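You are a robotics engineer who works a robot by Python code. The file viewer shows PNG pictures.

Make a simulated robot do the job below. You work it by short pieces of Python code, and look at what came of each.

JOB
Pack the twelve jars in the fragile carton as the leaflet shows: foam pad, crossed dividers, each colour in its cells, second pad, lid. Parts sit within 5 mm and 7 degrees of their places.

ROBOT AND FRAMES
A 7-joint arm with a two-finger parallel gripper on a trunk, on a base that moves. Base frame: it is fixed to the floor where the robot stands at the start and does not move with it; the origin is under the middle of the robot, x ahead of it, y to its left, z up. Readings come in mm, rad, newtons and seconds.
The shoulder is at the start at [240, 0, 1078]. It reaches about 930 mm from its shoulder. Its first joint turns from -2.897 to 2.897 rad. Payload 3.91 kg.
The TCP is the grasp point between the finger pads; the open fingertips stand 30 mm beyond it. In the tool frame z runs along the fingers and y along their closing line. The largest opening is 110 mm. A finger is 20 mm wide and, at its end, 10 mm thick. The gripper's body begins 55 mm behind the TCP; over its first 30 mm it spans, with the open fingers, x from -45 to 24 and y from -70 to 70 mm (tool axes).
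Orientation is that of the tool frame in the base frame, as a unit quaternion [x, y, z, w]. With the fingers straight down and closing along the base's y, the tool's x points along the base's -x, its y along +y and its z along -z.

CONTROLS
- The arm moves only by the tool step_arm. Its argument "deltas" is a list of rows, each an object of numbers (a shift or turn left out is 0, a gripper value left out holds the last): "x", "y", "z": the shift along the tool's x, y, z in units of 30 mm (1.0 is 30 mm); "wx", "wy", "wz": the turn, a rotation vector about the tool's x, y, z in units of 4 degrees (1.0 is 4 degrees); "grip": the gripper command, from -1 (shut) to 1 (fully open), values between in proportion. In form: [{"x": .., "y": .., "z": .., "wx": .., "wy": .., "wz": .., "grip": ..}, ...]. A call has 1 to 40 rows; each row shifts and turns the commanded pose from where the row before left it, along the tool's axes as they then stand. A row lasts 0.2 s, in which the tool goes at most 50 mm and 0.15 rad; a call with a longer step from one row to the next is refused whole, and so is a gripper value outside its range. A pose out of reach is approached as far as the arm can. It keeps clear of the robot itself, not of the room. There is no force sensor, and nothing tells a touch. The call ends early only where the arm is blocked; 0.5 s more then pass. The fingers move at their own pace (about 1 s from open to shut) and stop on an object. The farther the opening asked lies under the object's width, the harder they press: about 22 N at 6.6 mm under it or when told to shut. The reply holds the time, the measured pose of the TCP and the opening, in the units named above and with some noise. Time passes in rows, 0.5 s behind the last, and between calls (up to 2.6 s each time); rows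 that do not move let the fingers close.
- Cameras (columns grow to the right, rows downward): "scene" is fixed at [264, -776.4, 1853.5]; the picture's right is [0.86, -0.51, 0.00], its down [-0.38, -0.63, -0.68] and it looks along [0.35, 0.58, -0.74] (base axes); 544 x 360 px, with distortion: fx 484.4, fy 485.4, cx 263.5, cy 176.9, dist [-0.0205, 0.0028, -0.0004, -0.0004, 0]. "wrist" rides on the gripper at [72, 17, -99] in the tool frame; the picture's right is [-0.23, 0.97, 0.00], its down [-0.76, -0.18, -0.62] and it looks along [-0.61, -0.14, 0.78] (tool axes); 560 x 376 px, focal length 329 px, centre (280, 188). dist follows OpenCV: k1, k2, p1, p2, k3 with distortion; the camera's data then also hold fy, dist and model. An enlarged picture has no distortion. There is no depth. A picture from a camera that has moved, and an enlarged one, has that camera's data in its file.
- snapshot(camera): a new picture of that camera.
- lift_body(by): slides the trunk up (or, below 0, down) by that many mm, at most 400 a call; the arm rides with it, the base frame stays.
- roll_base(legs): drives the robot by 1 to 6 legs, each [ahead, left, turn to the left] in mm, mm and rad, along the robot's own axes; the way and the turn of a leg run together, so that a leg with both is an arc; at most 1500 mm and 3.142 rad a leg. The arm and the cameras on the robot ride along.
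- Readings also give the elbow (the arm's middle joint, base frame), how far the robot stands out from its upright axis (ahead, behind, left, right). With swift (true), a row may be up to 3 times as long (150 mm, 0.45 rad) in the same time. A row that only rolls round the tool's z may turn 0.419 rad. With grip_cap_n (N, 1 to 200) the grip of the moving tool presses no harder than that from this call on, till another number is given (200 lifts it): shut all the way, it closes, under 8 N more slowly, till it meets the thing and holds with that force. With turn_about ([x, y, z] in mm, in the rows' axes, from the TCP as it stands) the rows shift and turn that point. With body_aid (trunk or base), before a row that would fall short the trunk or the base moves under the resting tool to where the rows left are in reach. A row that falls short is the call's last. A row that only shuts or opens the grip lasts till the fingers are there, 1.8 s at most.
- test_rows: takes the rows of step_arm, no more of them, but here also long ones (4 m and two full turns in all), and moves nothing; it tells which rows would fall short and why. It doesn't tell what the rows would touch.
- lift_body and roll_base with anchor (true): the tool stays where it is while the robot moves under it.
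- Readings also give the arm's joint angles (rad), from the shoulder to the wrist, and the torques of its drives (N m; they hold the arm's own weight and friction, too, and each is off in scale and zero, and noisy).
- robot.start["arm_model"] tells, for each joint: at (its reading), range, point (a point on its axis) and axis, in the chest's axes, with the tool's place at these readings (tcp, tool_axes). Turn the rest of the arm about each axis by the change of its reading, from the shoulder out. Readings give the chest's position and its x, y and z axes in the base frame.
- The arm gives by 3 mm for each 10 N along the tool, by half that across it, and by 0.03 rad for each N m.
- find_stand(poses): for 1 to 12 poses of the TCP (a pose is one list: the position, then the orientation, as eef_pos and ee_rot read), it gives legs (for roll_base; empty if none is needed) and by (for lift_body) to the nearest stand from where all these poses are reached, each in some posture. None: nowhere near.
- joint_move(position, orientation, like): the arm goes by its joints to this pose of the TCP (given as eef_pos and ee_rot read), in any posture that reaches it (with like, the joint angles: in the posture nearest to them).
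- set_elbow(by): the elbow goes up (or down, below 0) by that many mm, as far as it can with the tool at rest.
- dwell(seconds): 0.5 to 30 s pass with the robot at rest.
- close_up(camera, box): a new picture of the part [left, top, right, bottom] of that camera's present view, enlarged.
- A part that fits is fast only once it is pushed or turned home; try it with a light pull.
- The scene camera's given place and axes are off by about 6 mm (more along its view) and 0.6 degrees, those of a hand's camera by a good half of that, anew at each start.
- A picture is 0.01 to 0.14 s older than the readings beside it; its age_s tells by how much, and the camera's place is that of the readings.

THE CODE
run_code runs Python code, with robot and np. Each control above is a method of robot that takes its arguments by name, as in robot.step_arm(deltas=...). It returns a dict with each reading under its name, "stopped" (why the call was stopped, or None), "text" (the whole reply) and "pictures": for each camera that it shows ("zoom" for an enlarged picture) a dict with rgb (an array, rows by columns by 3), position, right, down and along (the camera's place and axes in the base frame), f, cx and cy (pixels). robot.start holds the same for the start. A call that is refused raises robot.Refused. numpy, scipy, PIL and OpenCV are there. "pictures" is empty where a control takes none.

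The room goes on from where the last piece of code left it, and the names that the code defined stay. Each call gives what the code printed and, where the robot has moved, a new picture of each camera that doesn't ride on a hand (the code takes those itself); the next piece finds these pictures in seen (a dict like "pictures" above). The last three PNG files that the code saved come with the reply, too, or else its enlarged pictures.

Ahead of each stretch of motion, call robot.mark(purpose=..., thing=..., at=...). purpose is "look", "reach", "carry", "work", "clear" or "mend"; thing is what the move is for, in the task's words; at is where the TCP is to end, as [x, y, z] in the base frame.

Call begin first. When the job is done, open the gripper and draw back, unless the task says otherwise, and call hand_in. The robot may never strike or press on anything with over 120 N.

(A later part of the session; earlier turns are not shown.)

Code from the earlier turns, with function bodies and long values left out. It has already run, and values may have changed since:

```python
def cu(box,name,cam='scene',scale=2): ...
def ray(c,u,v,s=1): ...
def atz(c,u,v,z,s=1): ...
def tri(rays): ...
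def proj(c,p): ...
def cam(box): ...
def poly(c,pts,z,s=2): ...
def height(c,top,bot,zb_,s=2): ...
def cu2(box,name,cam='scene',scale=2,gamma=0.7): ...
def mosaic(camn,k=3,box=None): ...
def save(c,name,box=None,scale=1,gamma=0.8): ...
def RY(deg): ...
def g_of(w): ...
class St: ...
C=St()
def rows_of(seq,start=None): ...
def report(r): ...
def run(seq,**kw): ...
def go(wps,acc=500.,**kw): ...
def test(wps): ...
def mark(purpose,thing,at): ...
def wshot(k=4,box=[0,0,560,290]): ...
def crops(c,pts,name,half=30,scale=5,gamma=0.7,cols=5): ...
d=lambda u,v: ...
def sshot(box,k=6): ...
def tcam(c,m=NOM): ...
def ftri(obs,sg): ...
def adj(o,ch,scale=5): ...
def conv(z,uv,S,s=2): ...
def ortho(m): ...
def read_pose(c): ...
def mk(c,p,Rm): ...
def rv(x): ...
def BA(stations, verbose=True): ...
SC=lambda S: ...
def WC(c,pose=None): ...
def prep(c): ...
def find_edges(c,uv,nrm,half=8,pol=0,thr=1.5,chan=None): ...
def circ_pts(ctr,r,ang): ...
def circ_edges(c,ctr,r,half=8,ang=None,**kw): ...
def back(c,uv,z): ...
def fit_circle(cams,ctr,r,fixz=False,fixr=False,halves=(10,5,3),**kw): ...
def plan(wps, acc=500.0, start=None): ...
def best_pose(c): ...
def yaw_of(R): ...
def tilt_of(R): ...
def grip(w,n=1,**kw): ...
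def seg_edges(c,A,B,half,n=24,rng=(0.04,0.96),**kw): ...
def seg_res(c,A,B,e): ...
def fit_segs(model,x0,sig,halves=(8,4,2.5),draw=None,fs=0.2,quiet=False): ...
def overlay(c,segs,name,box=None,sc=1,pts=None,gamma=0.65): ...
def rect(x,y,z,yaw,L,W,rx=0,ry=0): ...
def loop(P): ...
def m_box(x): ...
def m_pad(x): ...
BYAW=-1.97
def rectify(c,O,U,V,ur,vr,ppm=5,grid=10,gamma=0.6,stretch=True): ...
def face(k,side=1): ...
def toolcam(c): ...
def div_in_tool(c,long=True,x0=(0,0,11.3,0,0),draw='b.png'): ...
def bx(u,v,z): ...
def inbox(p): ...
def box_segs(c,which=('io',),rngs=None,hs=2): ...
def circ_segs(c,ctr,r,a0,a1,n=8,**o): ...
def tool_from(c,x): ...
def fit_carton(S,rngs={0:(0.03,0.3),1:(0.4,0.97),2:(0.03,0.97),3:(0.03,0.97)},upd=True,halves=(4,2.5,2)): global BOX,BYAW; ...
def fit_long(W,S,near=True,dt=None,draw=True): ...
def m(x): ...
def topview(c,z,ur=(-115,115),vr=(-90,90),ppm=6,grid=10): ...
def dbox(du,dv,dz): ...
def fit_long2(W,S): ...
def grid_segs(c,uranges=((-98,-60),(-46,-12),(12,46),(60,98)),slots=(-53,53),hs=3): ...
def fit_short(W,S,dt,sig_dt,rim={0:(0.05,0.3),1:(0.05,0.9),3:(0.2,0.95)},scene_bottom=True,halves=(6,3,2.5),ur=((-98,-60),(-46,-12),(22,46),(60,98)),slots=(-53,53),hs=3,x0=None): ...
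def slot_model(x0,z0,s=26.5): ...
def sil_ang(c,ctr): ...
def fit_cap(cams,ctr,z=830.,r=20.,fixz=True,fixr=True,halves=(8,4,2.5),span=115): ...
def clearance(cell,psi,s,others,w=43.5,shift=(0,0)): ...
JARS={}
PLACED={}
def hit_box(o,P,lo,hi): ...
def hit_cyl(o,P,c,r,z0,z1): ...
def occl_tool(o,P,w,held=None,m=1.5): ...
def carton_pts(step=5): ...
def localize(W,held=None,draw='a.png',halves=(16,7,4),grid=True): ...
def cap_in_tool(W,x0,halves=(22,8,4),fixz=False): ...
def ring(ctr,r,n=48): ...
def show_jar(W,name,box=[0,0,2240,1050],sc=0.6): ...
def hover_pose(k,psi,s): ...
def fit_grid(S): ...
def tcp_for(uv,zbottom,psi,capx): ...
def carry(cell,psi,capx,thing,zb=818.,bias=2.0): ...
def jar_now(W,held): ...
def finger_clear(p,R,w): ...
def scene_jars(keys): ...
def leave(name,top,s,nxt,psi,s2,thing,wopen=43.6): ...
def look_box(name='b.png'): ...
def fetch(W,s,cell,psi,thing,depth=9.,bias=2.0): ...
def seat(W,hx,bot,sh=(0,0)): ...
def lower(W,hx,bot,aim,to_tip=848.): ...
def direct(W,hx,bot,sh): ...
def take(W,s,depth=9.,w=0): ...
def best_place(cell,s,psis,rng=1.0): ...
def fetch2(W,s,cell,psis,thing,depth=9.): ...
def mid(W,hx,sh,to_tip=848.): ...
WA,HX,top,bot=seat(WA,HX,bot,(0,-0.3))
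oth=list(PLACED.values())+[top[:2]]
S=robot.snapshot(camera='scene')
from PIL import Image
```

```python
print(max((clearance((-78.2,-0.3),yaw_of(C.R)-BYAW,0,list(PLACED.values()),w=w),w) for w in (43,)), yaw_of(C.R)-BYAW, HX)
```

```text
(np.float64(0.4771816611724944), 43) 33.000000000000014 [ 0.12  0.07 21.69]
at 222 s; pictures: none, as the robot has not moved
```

```python
WA=leave('Y1',top,0,'Gc',58,-2,('yellow jar','green jar'),wopen=43.0); SA=look_box()
```

```text
t 223.0 pos [ 618.4 -296.4  855.4] err [-1.3  0.1  1.9] roterr [ 0.25 -0.05 -0.06] w 43.4 stopped None
   q [-0.25, 1.77, 1.766, 1.88, 1.435, 1.33, 1.007] tau [-0.85, 15.4, -8.42, -1.33, -0.07, 0.29, 0.02] elbow [592.4, 54.3, 1141.1] chest [140.2, 0.0, 1078.9]
t 227.1 pos [666.1 184.2 875.4] err [-1.4 -0.4  2.4] roterr [-0.05  0.1  -0.33] w 54.6 stopped None
   q [-1.365, 1.775, 1.707, 1.943, 1.426, 1.374, 1.62] tau [-0.4, 15.1, -8.65, -1.7, -0.1, 0.38, 0.02] elbow [348.0, 335.7, 1148.3] chest [140.2, 0.0, 1078.9]
cap in tool [-2.73  0.53 44.68] n 50 27 33 med 0.07
carton [ 697.24 -299.09   -1.97]
R3 [78.22 51.94] 0.05 [50] | R2 [-79.68 -51.32] 0.13 [47] | R1 [-80.73  51.31] 0.06 [50] | R4 [ 77.08 -51.94] 0.08 [49] | Y3 [-27.53 -53.55] 0.05 [50] | Y4 [26.11 52.98] 0.03 [50] | Y2 [78.88  0.25] 0.04 [50] | Y1 [-78.63  -0.33] 0.05 [50] |
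at 227 s; pictures: scene, a.png, b.png
```

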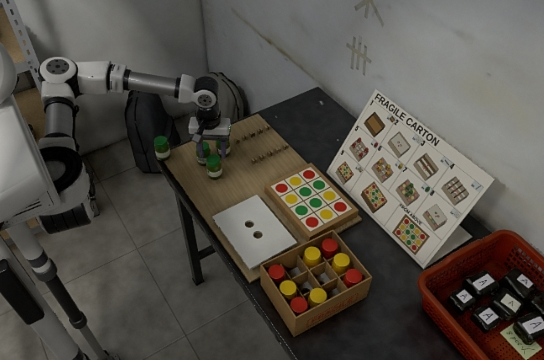

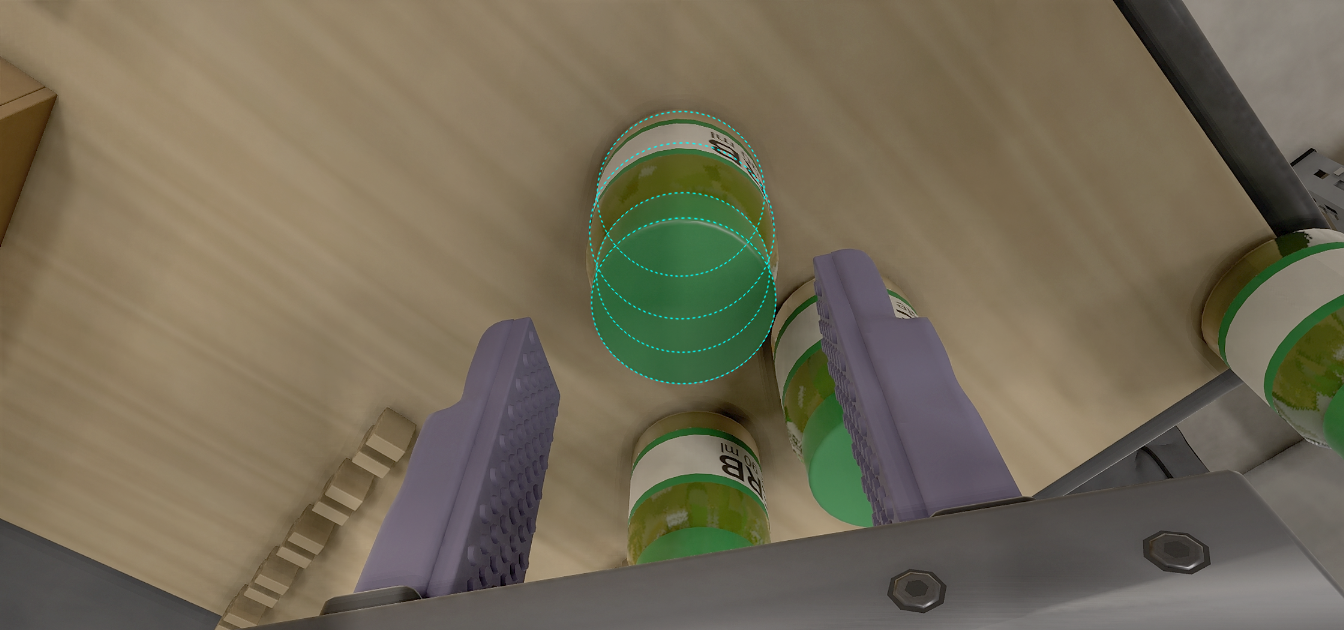

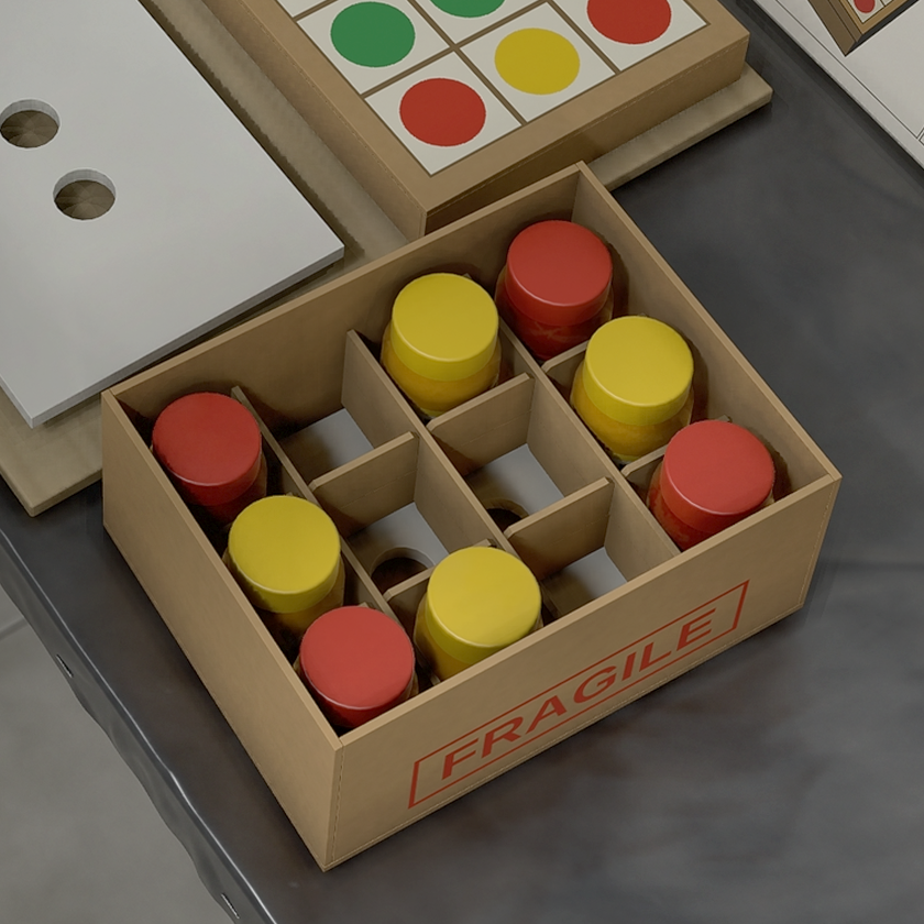

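```python
WA,HX,top,bot,aim=fetch2(WA,-2,(-26.6,53),range(50,66),'green jar',depth=8.5)
```

```text
t 228.9 pos [667.8 184.  851.8] err [ 0.4 -1.1  2. ] roterr [-0.05  0.1  -0.33] w 39.5 stopped None
   q [-1.354, 1.747, 1.749, 1.937, 1.464, 1.346, 1.614] tau [-0.5, 14.82, -8.32, -1.06, -0.11, 0.33, 0.04] elbow [351.7, 337.0, 1133.2] chest [140.2, 0.0, 1078.9]
cap in tool [-1.59  0.08 22.25] n 36 13 29 med 0.07
best (np.float64(3.2993535749972316), 59, np.float64(0.5), np.float64(-0.75))
t 233.7 pos [ 671.9 -248.1  912.6] err [-0.9 -0.6  1.8] roterr [ 0.01 -0.26 -0.31] w 39.5 stopped None
   q [-0.384, 1.819, 1.66, 1.813, 1.354, 1.428, 0.749] tau [-1.04, 15.52, -9.08, -1.68, 0.01, 0.17, 0.05] elbow [575.3, 97.0, 1161.7] chest [141.0, 0.0, 1075.1]
cap in tool [-1.61 -0.02 22.29] n 35 18 30 med 0.06
loc [ 0.2   0.13  0.44 -0.14  0.07  0.14] n 225 med 0.09 | tool [-25.99  50.19 912.57] yaw 58.86 tilt [-0.09 -0.16]
jar top [-25.08  51.52 890.28] bottom [-24.87  51.42 818.28]
err [ 0.26 -0.55  1.82] aim [-26.1   52.25]
at 234 s; pictures: scene, a.png
```

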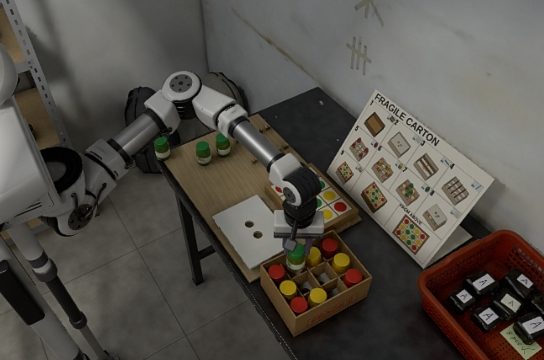

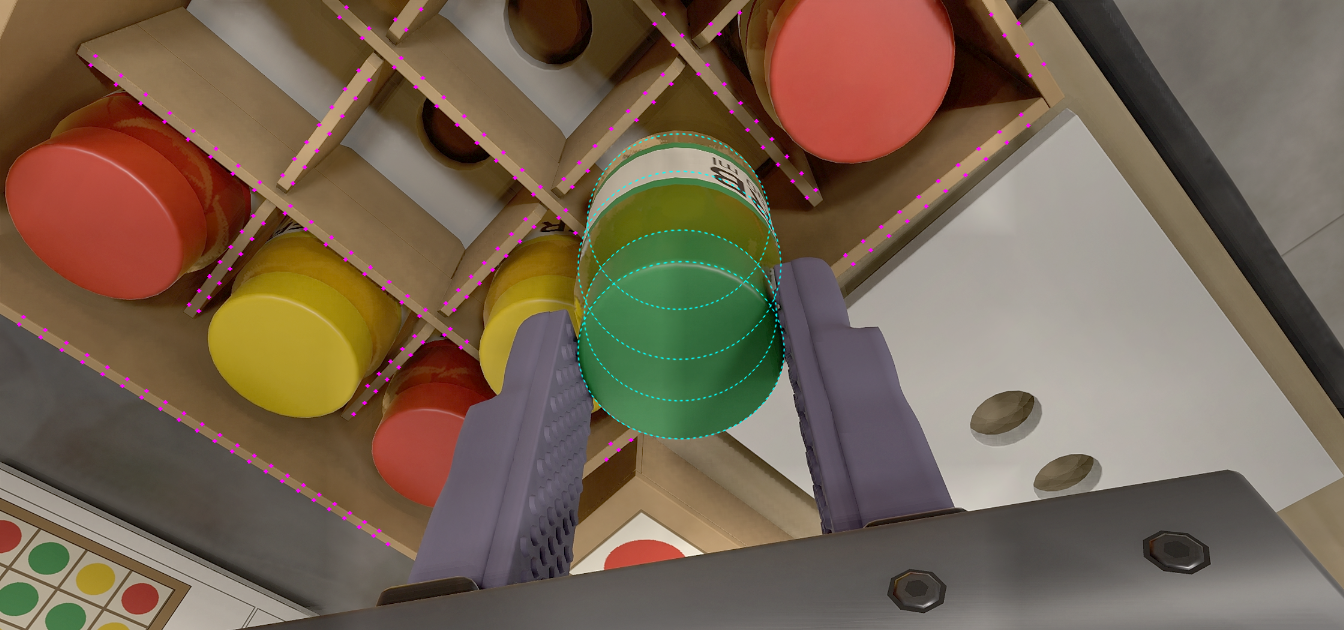

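```python
WA,HX,top,bot=direct(WA,HX,bot,(-0.7,0.7))
```

```text
t 236.1 pos [ 671.7 -246.8  855.1] err [-0.4 -0.1  1.4] roterr [-0.15 -0.21 -0.31] w 39.5 stopped None
   q [-0.37, 1.749, 1.751, 1.826, 1.443, 1.354, 0.724] tau [-1.21, 16.02, -8.86, -1.0, 0.0, 0.25, 0.04] elbow [587.5, 93.3, 1130.7] chest [140.8, 0.1, 1075.2]
cap in tool [-1.46  0.02 21.91] n 36 18 30 med 0.04
loc [-0.54  0.41  0.9  -0.09  0.06  0.11] n 189 med 0.09 | tool [-28.08  50.57 855.77] yaw 58.8 tilt [-0.17 -0.17]
jar top [-27.27  51.77 833.86] bottom [-27.05  51.56 761.86]
err [-1.14 -0.88  2.09] clear (np.float64(4.0), np.float64(2.4))
at 236 s; pictures: scene, a.png
```

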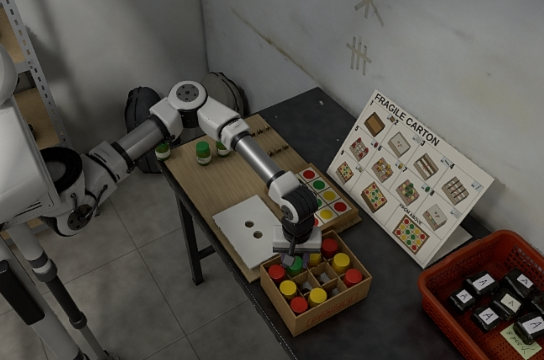

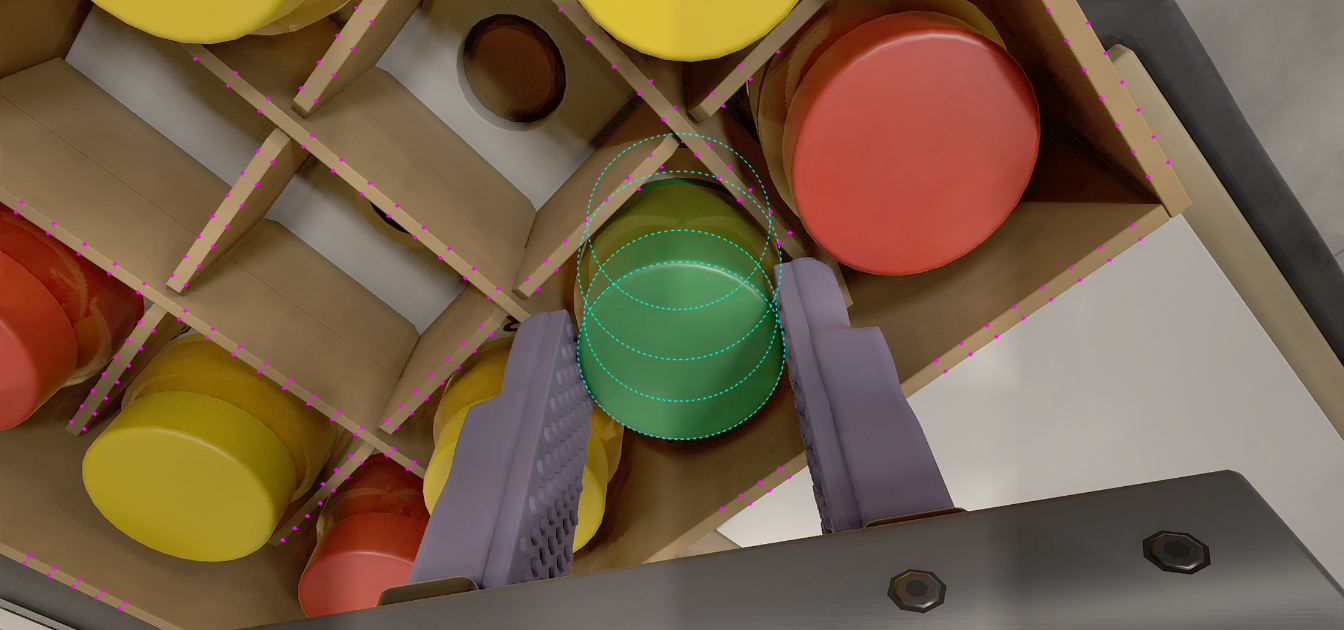

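```python
WA=leave('Gc',top,-1.5,'Gb',126,3,('green jar','green jar'),wopen=43.2); SA=look_box()
```

```text
t 236.8 pos [ 671.8 -246.5  855.1] err [-0.3  0.2  1.4] roterr [-0.15 -0.21 -0.31] w 43.3 stopped None
   q [-0.372, 1.747, 1.751, 1.826, 1.443, 1.353, 0.726] tau [-0.63, 15.98, -8.46, -1.04, 0.04, 0.23, -0.04] elbow [585.7, 97.6, 1130.7] chest [140.8, 0.1, 1075.1]
t 241.1 pos [662.7 259.8 875.4] err [-2.3  0.8  2.4] roterr [ 0.09 -0.31  0.02] w 54.5 stopped None
   q [-1.443, 1.806, 1.747, 1.827, 1.384, 1.342, 0.635] tau [-0.11, 15.03, -8.1, -1.92, 0.09, 0.18, 0.03] elbow [318.9, 343.7, 1153.3] chest [140.7, 0.1, 1075.2]
cap in tool [ 4.    0.49 44.82] n 53 28 33 med 0.04
carton [ 697.24 -299.09   -1.97]
R3 [78.2  51.94] 0.05 [50] | R2 [-79.69 -51.32] 0.11 [47] | R1 [-80.68  51.29] 0.07 [50] | R4 [ 77.09 -51.93] 0.07 [50] | Y3 [-27.54 -53.56] 0.05 [50] | Y4 [26.09 52.98] 0.03 [50] | Y2 [78.88  0.26] 0.04 [50] | Y1 [-78.65  -0.34] 0.06 [50] | Gc [-26.84  51.71] 0.06 [49] |
at 241 s; pictures: scene, a.png, b.png
```

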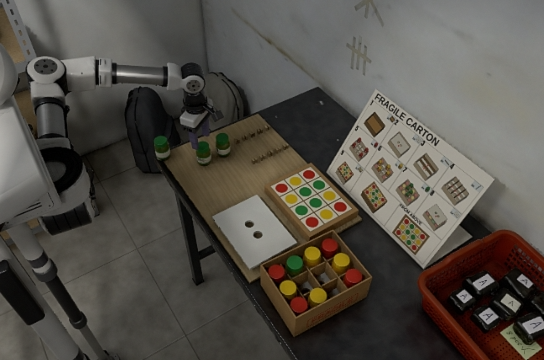

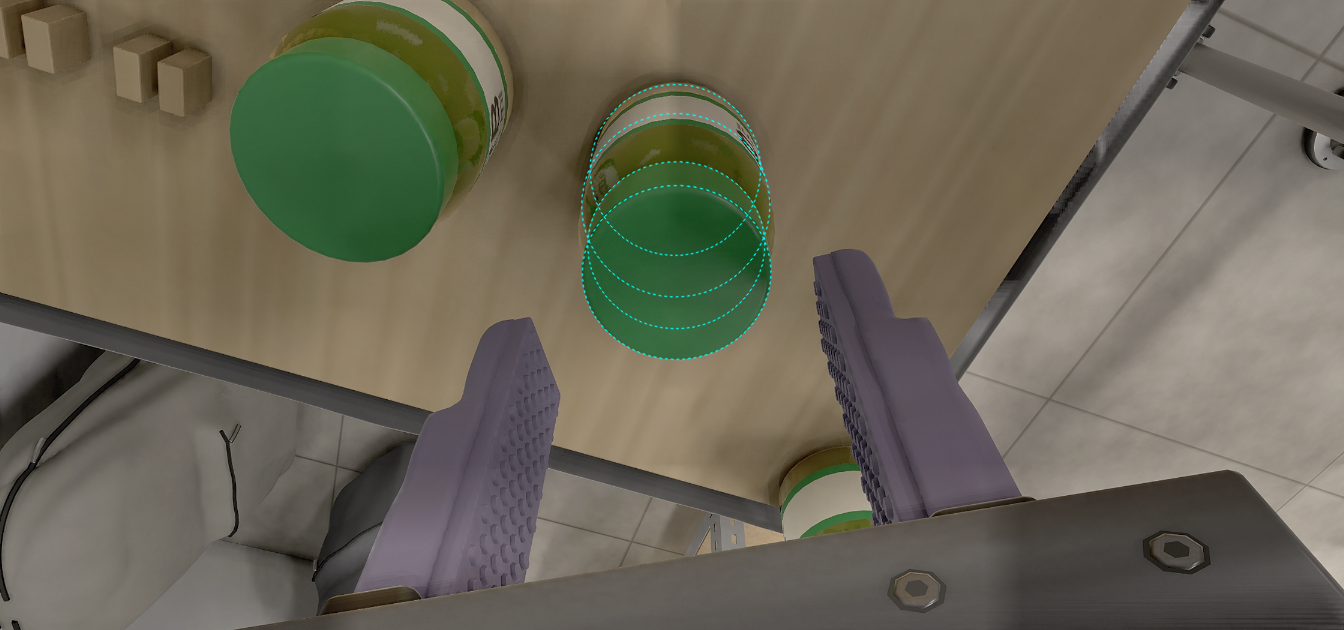

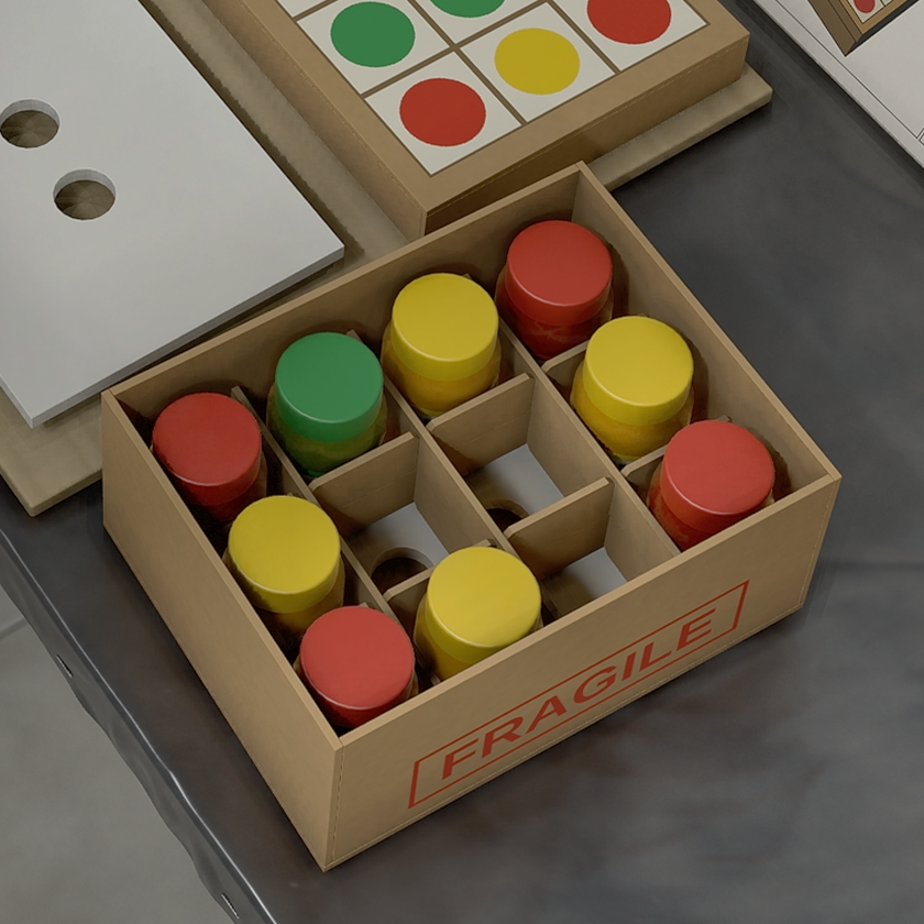

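```python
WA,HX,top,bot,aim=fetch2(WA,3,(26.1,-53),range(116,134),'green jar',depth=8.5)
```

```text
t 243.2 pos [663.8 259.  850.7] err [-1.3  0.6  1. ] roterr [ 0.09 -0.31  0.02] w 39.1 stopped None
   q [-1.433, 1.777, 1.785, 1.826, 1.422, 1.311, 0.623] tau [-0.83, 15.82, -8.22, -1.19, 0.05, 0.18, -0.05] elbow [323.5, 343.5, 1140.2] chest [140.8, 0.1, 1075.1]
cap in tool [ 2.65  0.03 20.9 ] n 34 23 31 med 0.04
best (np.float64(2.7232822852732914), 125, np.float64(1.0), np.float64(1.0))
t 248.8 pos [ 718.3 -349.5  909.5] err [-3.4 -0.6  0.1] roterr [-0.26 -0.25  0.15] w 39.1 stopped None
   q [-0.065, 1.794, 1.738, 1.41, 1.323, 1.442, -0.319] tau [-0.47, 18.63, -8.42, -2.43, 0.1, 0.13, 0.04] elbow [596.7, -13.1, 1153.4] chest [140.4, -0.3, 1077.6]
cap in tool [ 2.76  0.1  20.61] n 36 17 31 med 0.06
loc [ 1.17 -0.38  0.86 -0.01  0.06  0.08] n 213 med 0.11 | tool [ 24.86 -50.48 910.53] yaw 125.22 tilt [-0.24 -0.12]
jar top [ 26.42 -52.88 889.93] bottom [ 26.57 -53.18 817.93]
err [-1.35 -1.57  1.14] aim [ 27.1 -52. ]
at 249 s; pictures: scene, a.png
```

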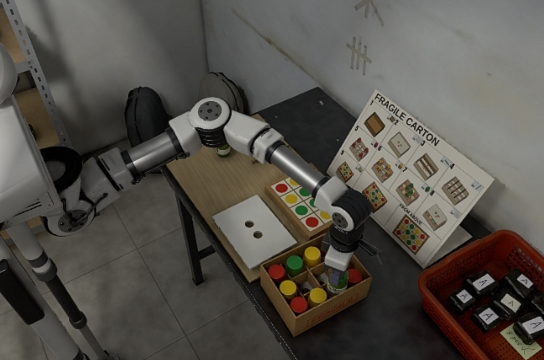

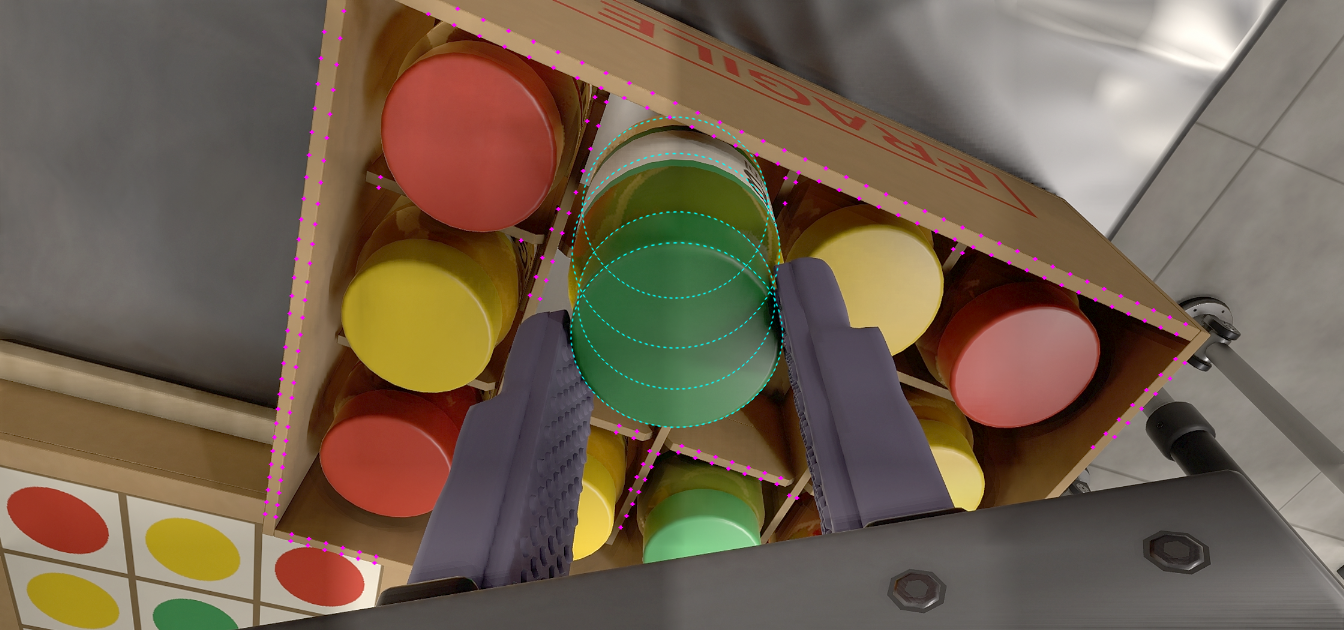

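```python
WA,HX,top,bot=direct(WA,HX,bot,(0.3,0.5))
```

```text
t 251.1 pos [ 718.6 -348.2  853.3] err [-3.5  0.2  0.6] roterr [-0.21 -0.15  0.15] w 39.1 stopped None
   q [-0.058, 1.721, 1.798, 1.415, 1.384, 1.368, -0.33] tau [-0.93, 18.15, -7.72, -2.01, 0.11, 0.17, 0.05] elbow [599.1, -11.3, 1123.4] chest [140.3, -0.2, 1077.7]
cap in tool [ 2.83  0.08 20.5 ] n 35 22 18 med 0.05
loc [ 0.79 -0.47  0.49 -0.    0.03  0.04] n 128 med 0.13 | tool [ 24.93 -49.04 854.14] yaw 125.18 tilt [-0.21 -0.1 ]
jar top [ 26.53 -51.47 833.65] bottom [ 26.65 -51.72 761.65]
err [-1.58 -0.62  1.48] clear (np.float64(3.9), np.float64(2.4))
at 251 s; pictures: scene, a.png
```

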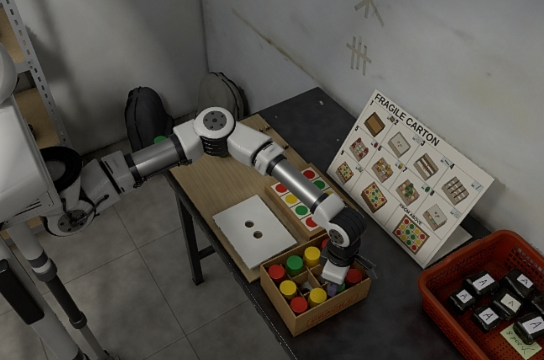

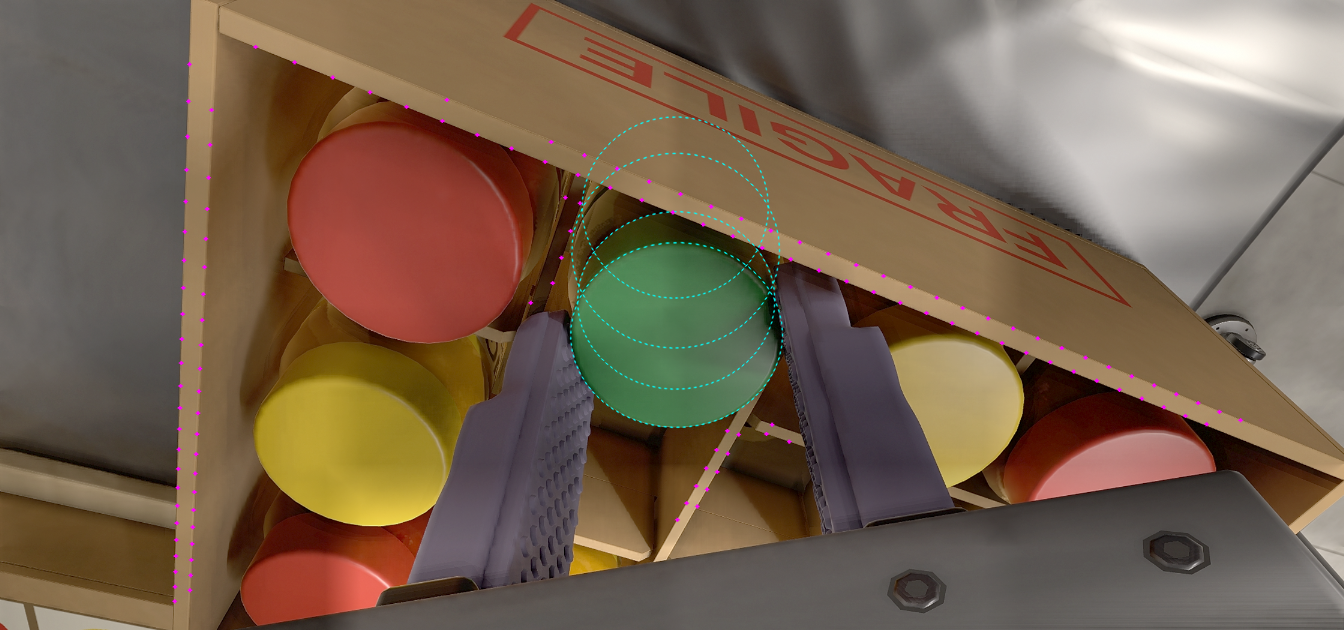

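```python
WA=leave('Gb',top,2.0,'Ga',135,0,('green jar','green jar'),wopen=43.2); SA=look_box()
```

```text
t 251.8 pos [ 719.7 -348.9  853.9] err [-2.4 -0.5  1.2] roterr [-0.21 -0.15  0.15] w 43.1 stopped None
   q [-0.058, 1.719, 1.799, 1.415, 1.386, 1.367, -0.33] tau [-0.79, 18.75, -8.31, -1.38, 0.02, 0.2, -0.03] elbow [597.6, -13.1, 1123.0] chest [140.3, -0.2, 1077.6]
t 256.4 pos [735.7 256.8 876.2] err [-1.  -1.7  3.2] roterr [-0.12  0.3  -0.21] w 54.4 stopped None
   q [-1.244, 1.756, 1.752, 1.571, 1.381, 1.396, 0.532] tau [-1.1, 17.48, -8.61, -1.54, 0.08, 0.16, 0.01] elbow [386.0, 326.0, 1140.4] chest [140.3, -0.2, 1077.6]
cap in tool [-1.37 -0.81 45.28] n 53 36 33 med 0.04
carton [ 697.24 -299.09   -1.97]
R3 [78.22 51.93] 0.06 [50] | R2 [-79.72 -51.33] 0.13 [47] | R1 [-80.67  51.28] 0.05 [50] | R4 [ 77.08 -51.94] 0.09 [50] | Y3 [-28.37 -53.77] 0.04 [50] | Y4 [26.1  52.97] 0.03 [50] | Y2 [78.88  0.24] 0.03 [50] | Y1 [-78.63  -0.35] 0.05 [50] | Gc [-26.83  51.7 ] 0.05 [49] | Gb [ 25.78 -52.21] 0.07 [47] |
at 256 s; pictures: scene, a.png, b.png
```

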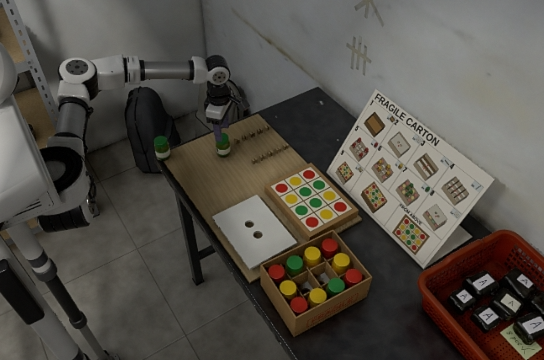

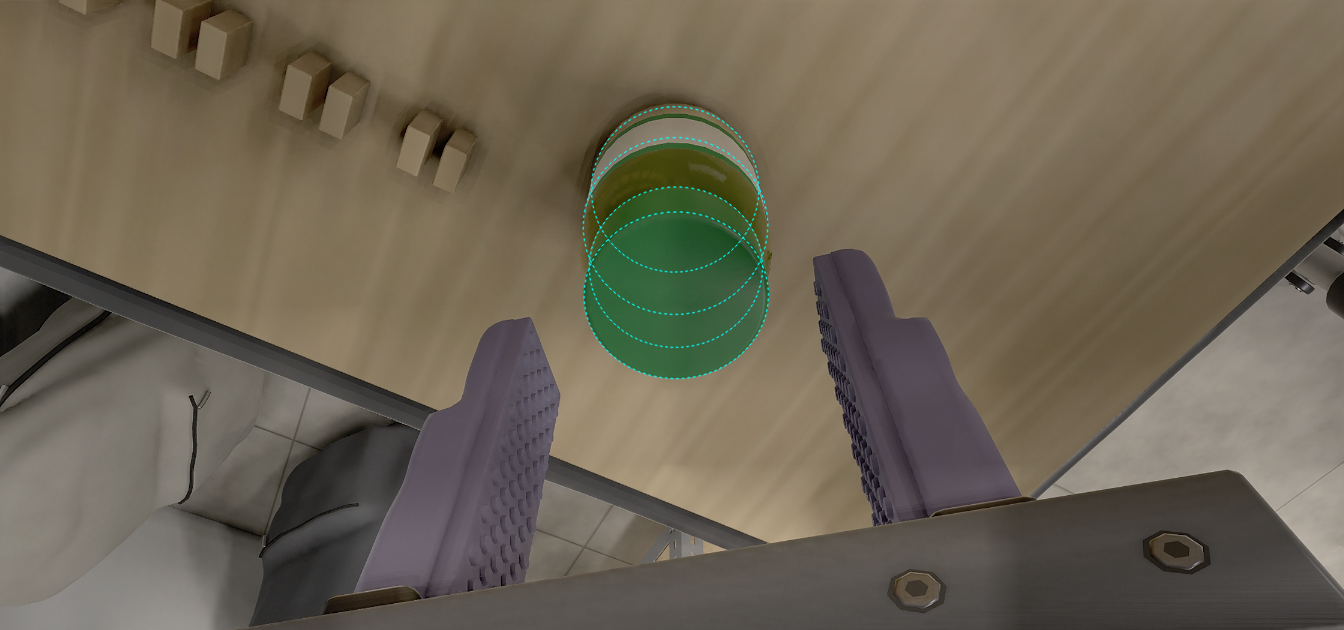

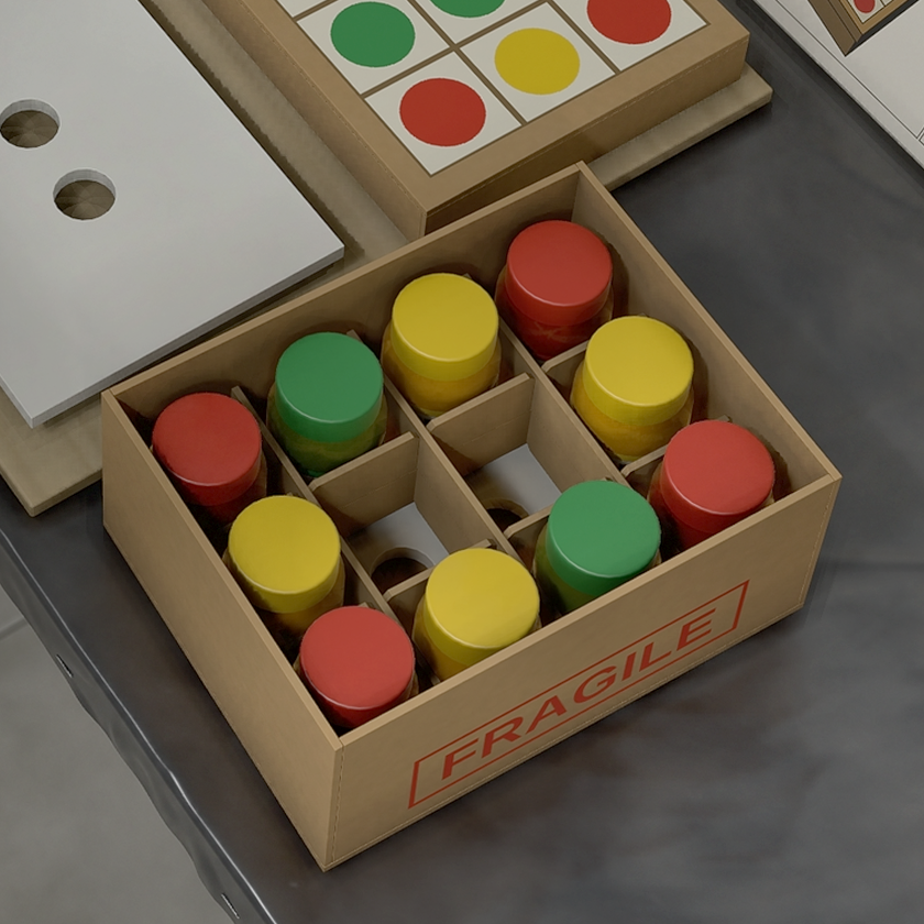

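```python
WA,HX,top,bot,aim=fetch2(WA,0,(26.2,0),[135],'green jar',depth=8.5)
```

```text
t 258.6 pos [735.  259.1 850.9] err [-1.5 -0.3  1.7] roterr [-0.06  0.15 -0.21] w 39.9 stopped None
   q [-1.241, 1.724, 1.784, 1.564, 1.412, 1.365, 0.532] tau [-0.72, 17.45, -8.52, -1.43, -0.02, 0.25, 0.0] elbow [387.7, 324.3, 1126.7] chest [140.3, -0.2, 1077.6]
cap in tool [ 0.08  0.04 20.99] n 35 20 31 med 0.04
best (np.float64(7.802451705584586), 135, np.float64(-0.25), np.float64(0.25))
t 264.1 pos [ 724.3 -300.3  909.6] err [ 0.5 -1.   0.1] roterr [-0.05 -0.11 -0.06] w 39.9 stopped None
   q [-0.195, 1.819, 1.738, 1.527, 1.314, 1.417, -0.468] tau [-1.11, 18.13, -9.06, -2.02, 0.01, 0.18, 0.03] elbow [594.7, 34.1, 1158.9] chest [140.4, -0.2, 1077.7]
cap in tool [ 0.11  0.01 20.98] n 34 20 31 med 0.08
loc [-0.83  0.01  1.1  -0.02  0.01  0.12] n 209 med 0.08 | tool [ 25.8   -0.49 910.02] yaw 135.01 tilt [-0.11 -0.08]
jar top [ 25.91  -0.62 889.05] bottom [ 26.01  -0.76 817.05]
err [-0.71 -1.23  0.54] aim [25.95  0.25]
at 264 s; pictures: scene, a.png
```

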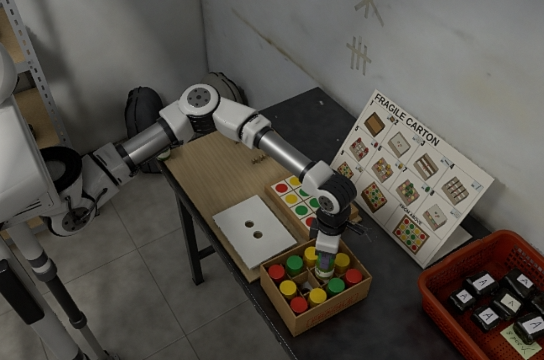

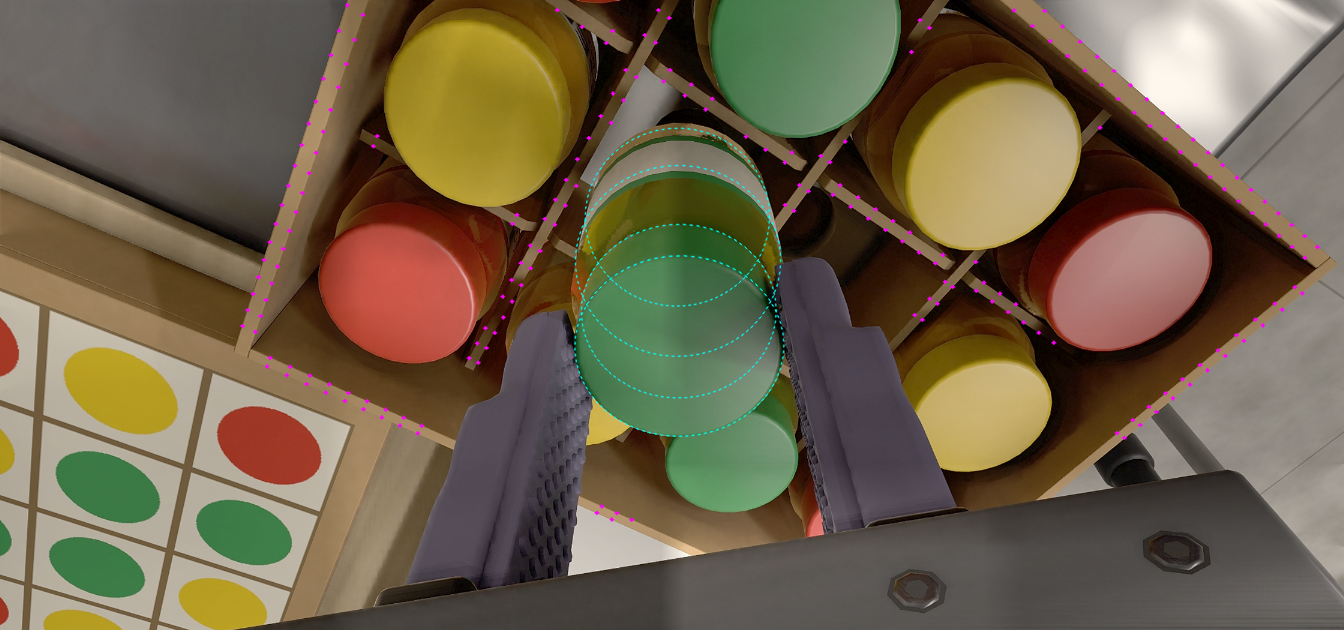

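```python
WA,HX,top,bot=direct(WA,HX,bot,(0.3,0.2))
```

```text
t 266.3 pos [ 722.2 -299.8  857.1] err [-1.9 -0.7  3.5] roterr [-0.05 -0.11 -0.06] w 39.9 stopped None
   q [-0.185, 1.749, 1.805, 1.534, 1.379, 1.346, -0.483] tau [-0.61, 18.38, -8.92, -1.51, 0.09, 0.17, -0.05] elbow [596.4, 30.8, 1135.0] chest [140.4, -0.2, 1077.7]
cap in tool [ 0.18  0.07 20.73] n 36 21 30 med 0.04
loc [ 0.55  0.01 -0.47 -0.05  0.01  0.1 ] n 152 med 0.08 | tool [ 25.32   0.2  855.59] yaw 135.04 tilt [-0.11 -0.02]
jar top [ 25.4   -0.01 834.85] bottom [ 25.43  -0.15 762.85]
err [-1.5  -0.74  1.95] clear (np.float64(50.1), np.float64(7.8))
at 266 s; pictures: scene, a.png
```

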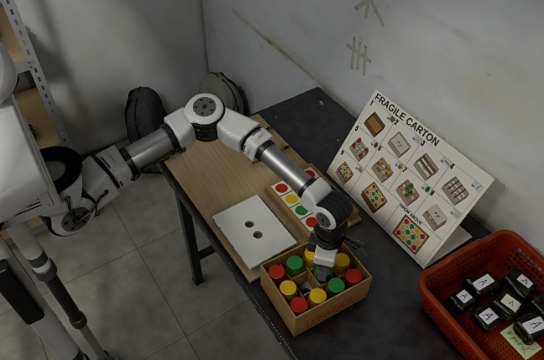

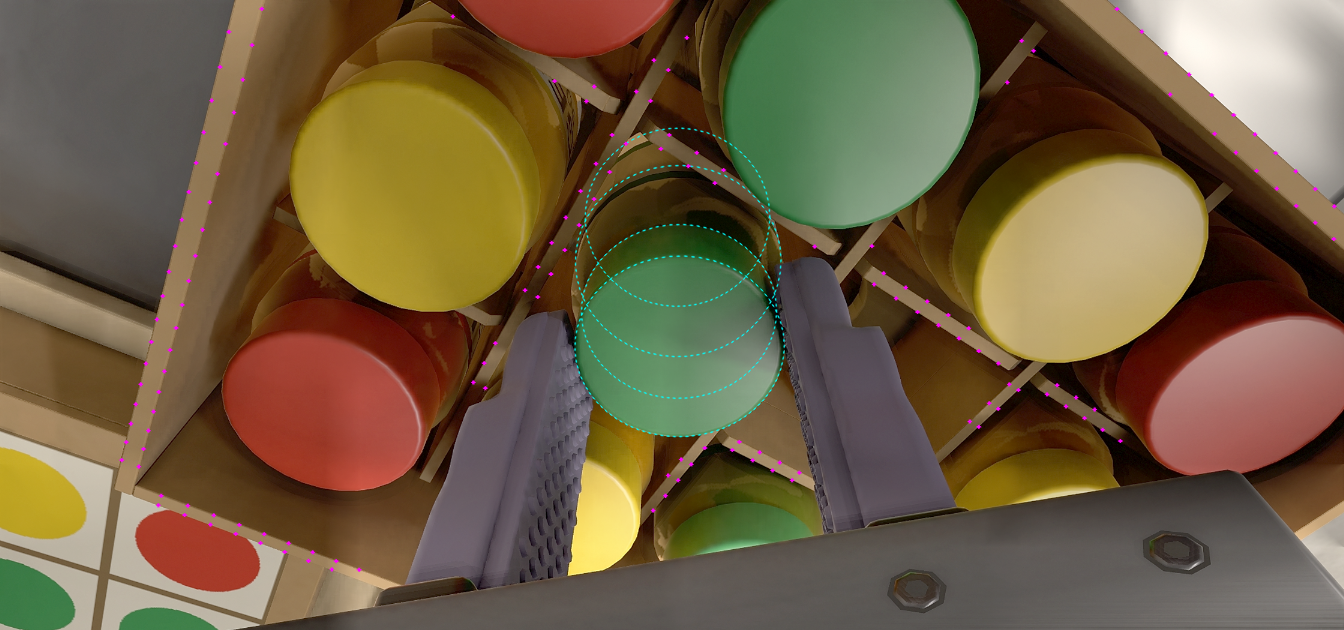

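```python
hp,hR=hover_pose('G0',BYAW+45,0)
test([dict(p=np.r_[C.p[:2],915]),dict(p=np.r_[hp[:2],905],R=hR),dict(p=hp-[0,0,26])])
WA=leave('Ga',top,0,'G0',45,0,('green jar','green jar'),wopen=46); SA=look_box()
```

```text
every row is in reach
t 267.1 pos [ 722.2 -299.9  857.2] err [-1.9 -0.8  3.6] roterr [-0.05 -0.11 -0.06] w 45.9 stopped None
   q [-0.185, 1.749, 1.805, 1.532, 1.379, 1.346, -0.483] tau [-0.66, 18.08, -8.22, -1.71, 0.01, 0.26, -0.01] elbow [596.4, 30.8, 1135.0] chest [140.3, -0.2, 1077.8]
t 272.0 pos [564.3 346.1 875. ] err [-1.2 -1.1  2. ] roterr [-0.02 -0.26  0.04] w 53.6 stopped None
   q [-1.772, 1.67, 1.637, 1.908, 1.499, 1.471, 2.26] tau [-0.33, 14.65, -8.46, -0.95, 0.01, 0.3, 0.0] elbow [201.2, 360.2, 1109.6] chest [140.3, -0.2, 1077.8]
cap in tool [ 0.15 -0.2  44.73] n 53 23 33 med 0.08
carton [ 697.24 -299.09   -1.97]
R3 [78.21 51.92] 0.05 [50] | R2 [-79.7  -51.33] 0.12 [47] | R1 [-80.67  51.29] 0.05 [50] | R4 [ 77.08 -51.94] 0.09 [50] | Y3 [-28.36 -53.77] 0.04 [50] | Y4 [26.1  52.96] 0.03 [50] | Y2 [78.88  0.24] 0.03 [50] | Y1 [-78.62  -0.35] 0.05 [50] | Gc [-26.83  51.7 ] 0.06 [49] | Gb [ 25.78 -52.07] 0.09 [49] | Ga [24.81 -1.04] 0.07 [45] |
at 272 s; pictures: scene, a.png, b.png
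```

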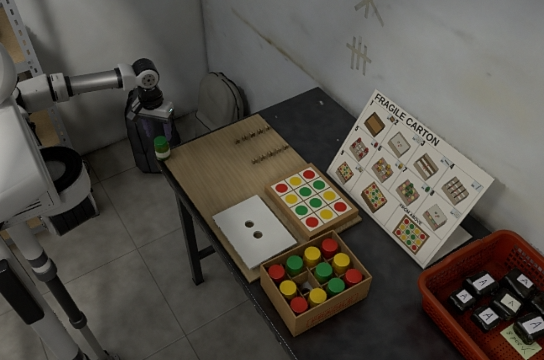

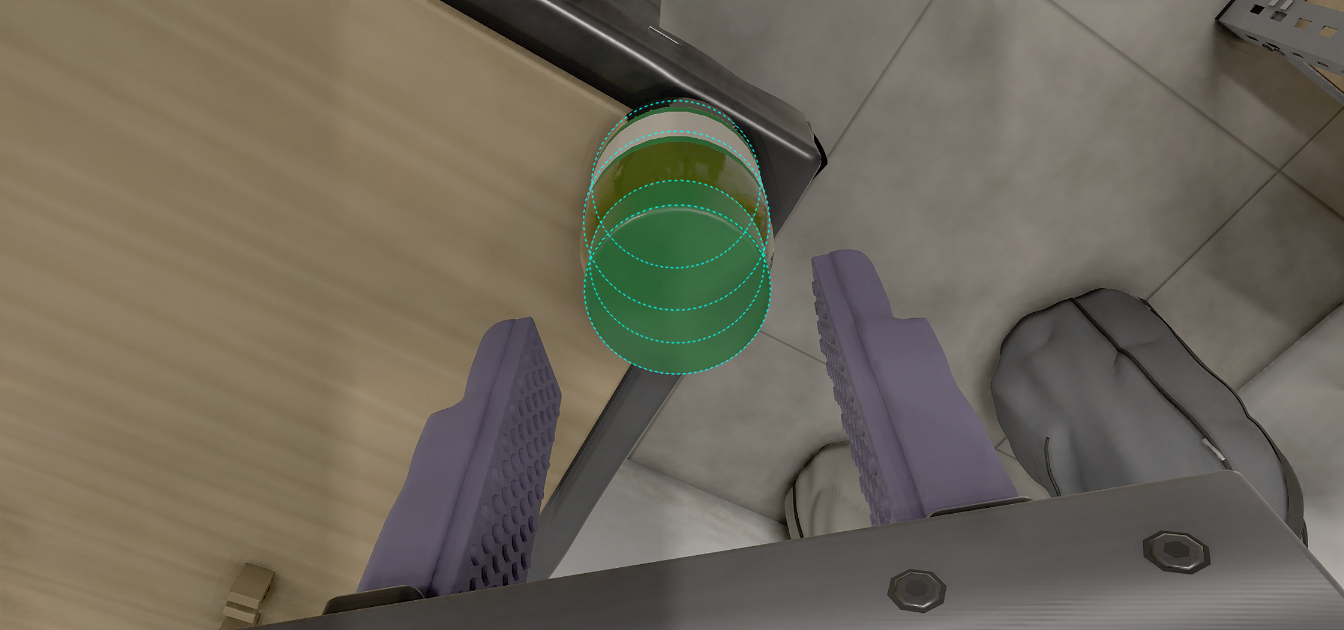

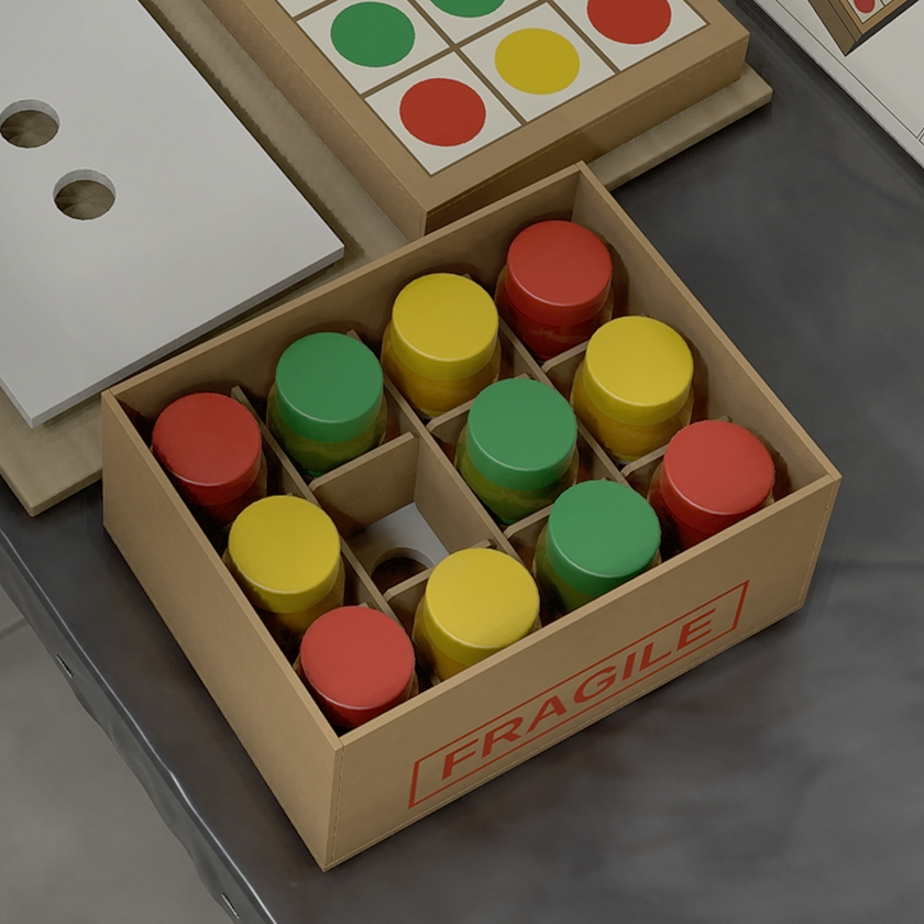

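```python
SL=sshot([200,150,375,295]); save(SL,'a.png',None,1.2,0.7)
SF=sshot([325,85,500,270]); save(SF,'b.png',None,1.1,0.8)
```

```text
at 272 s; pictures: a.png, b.png
```

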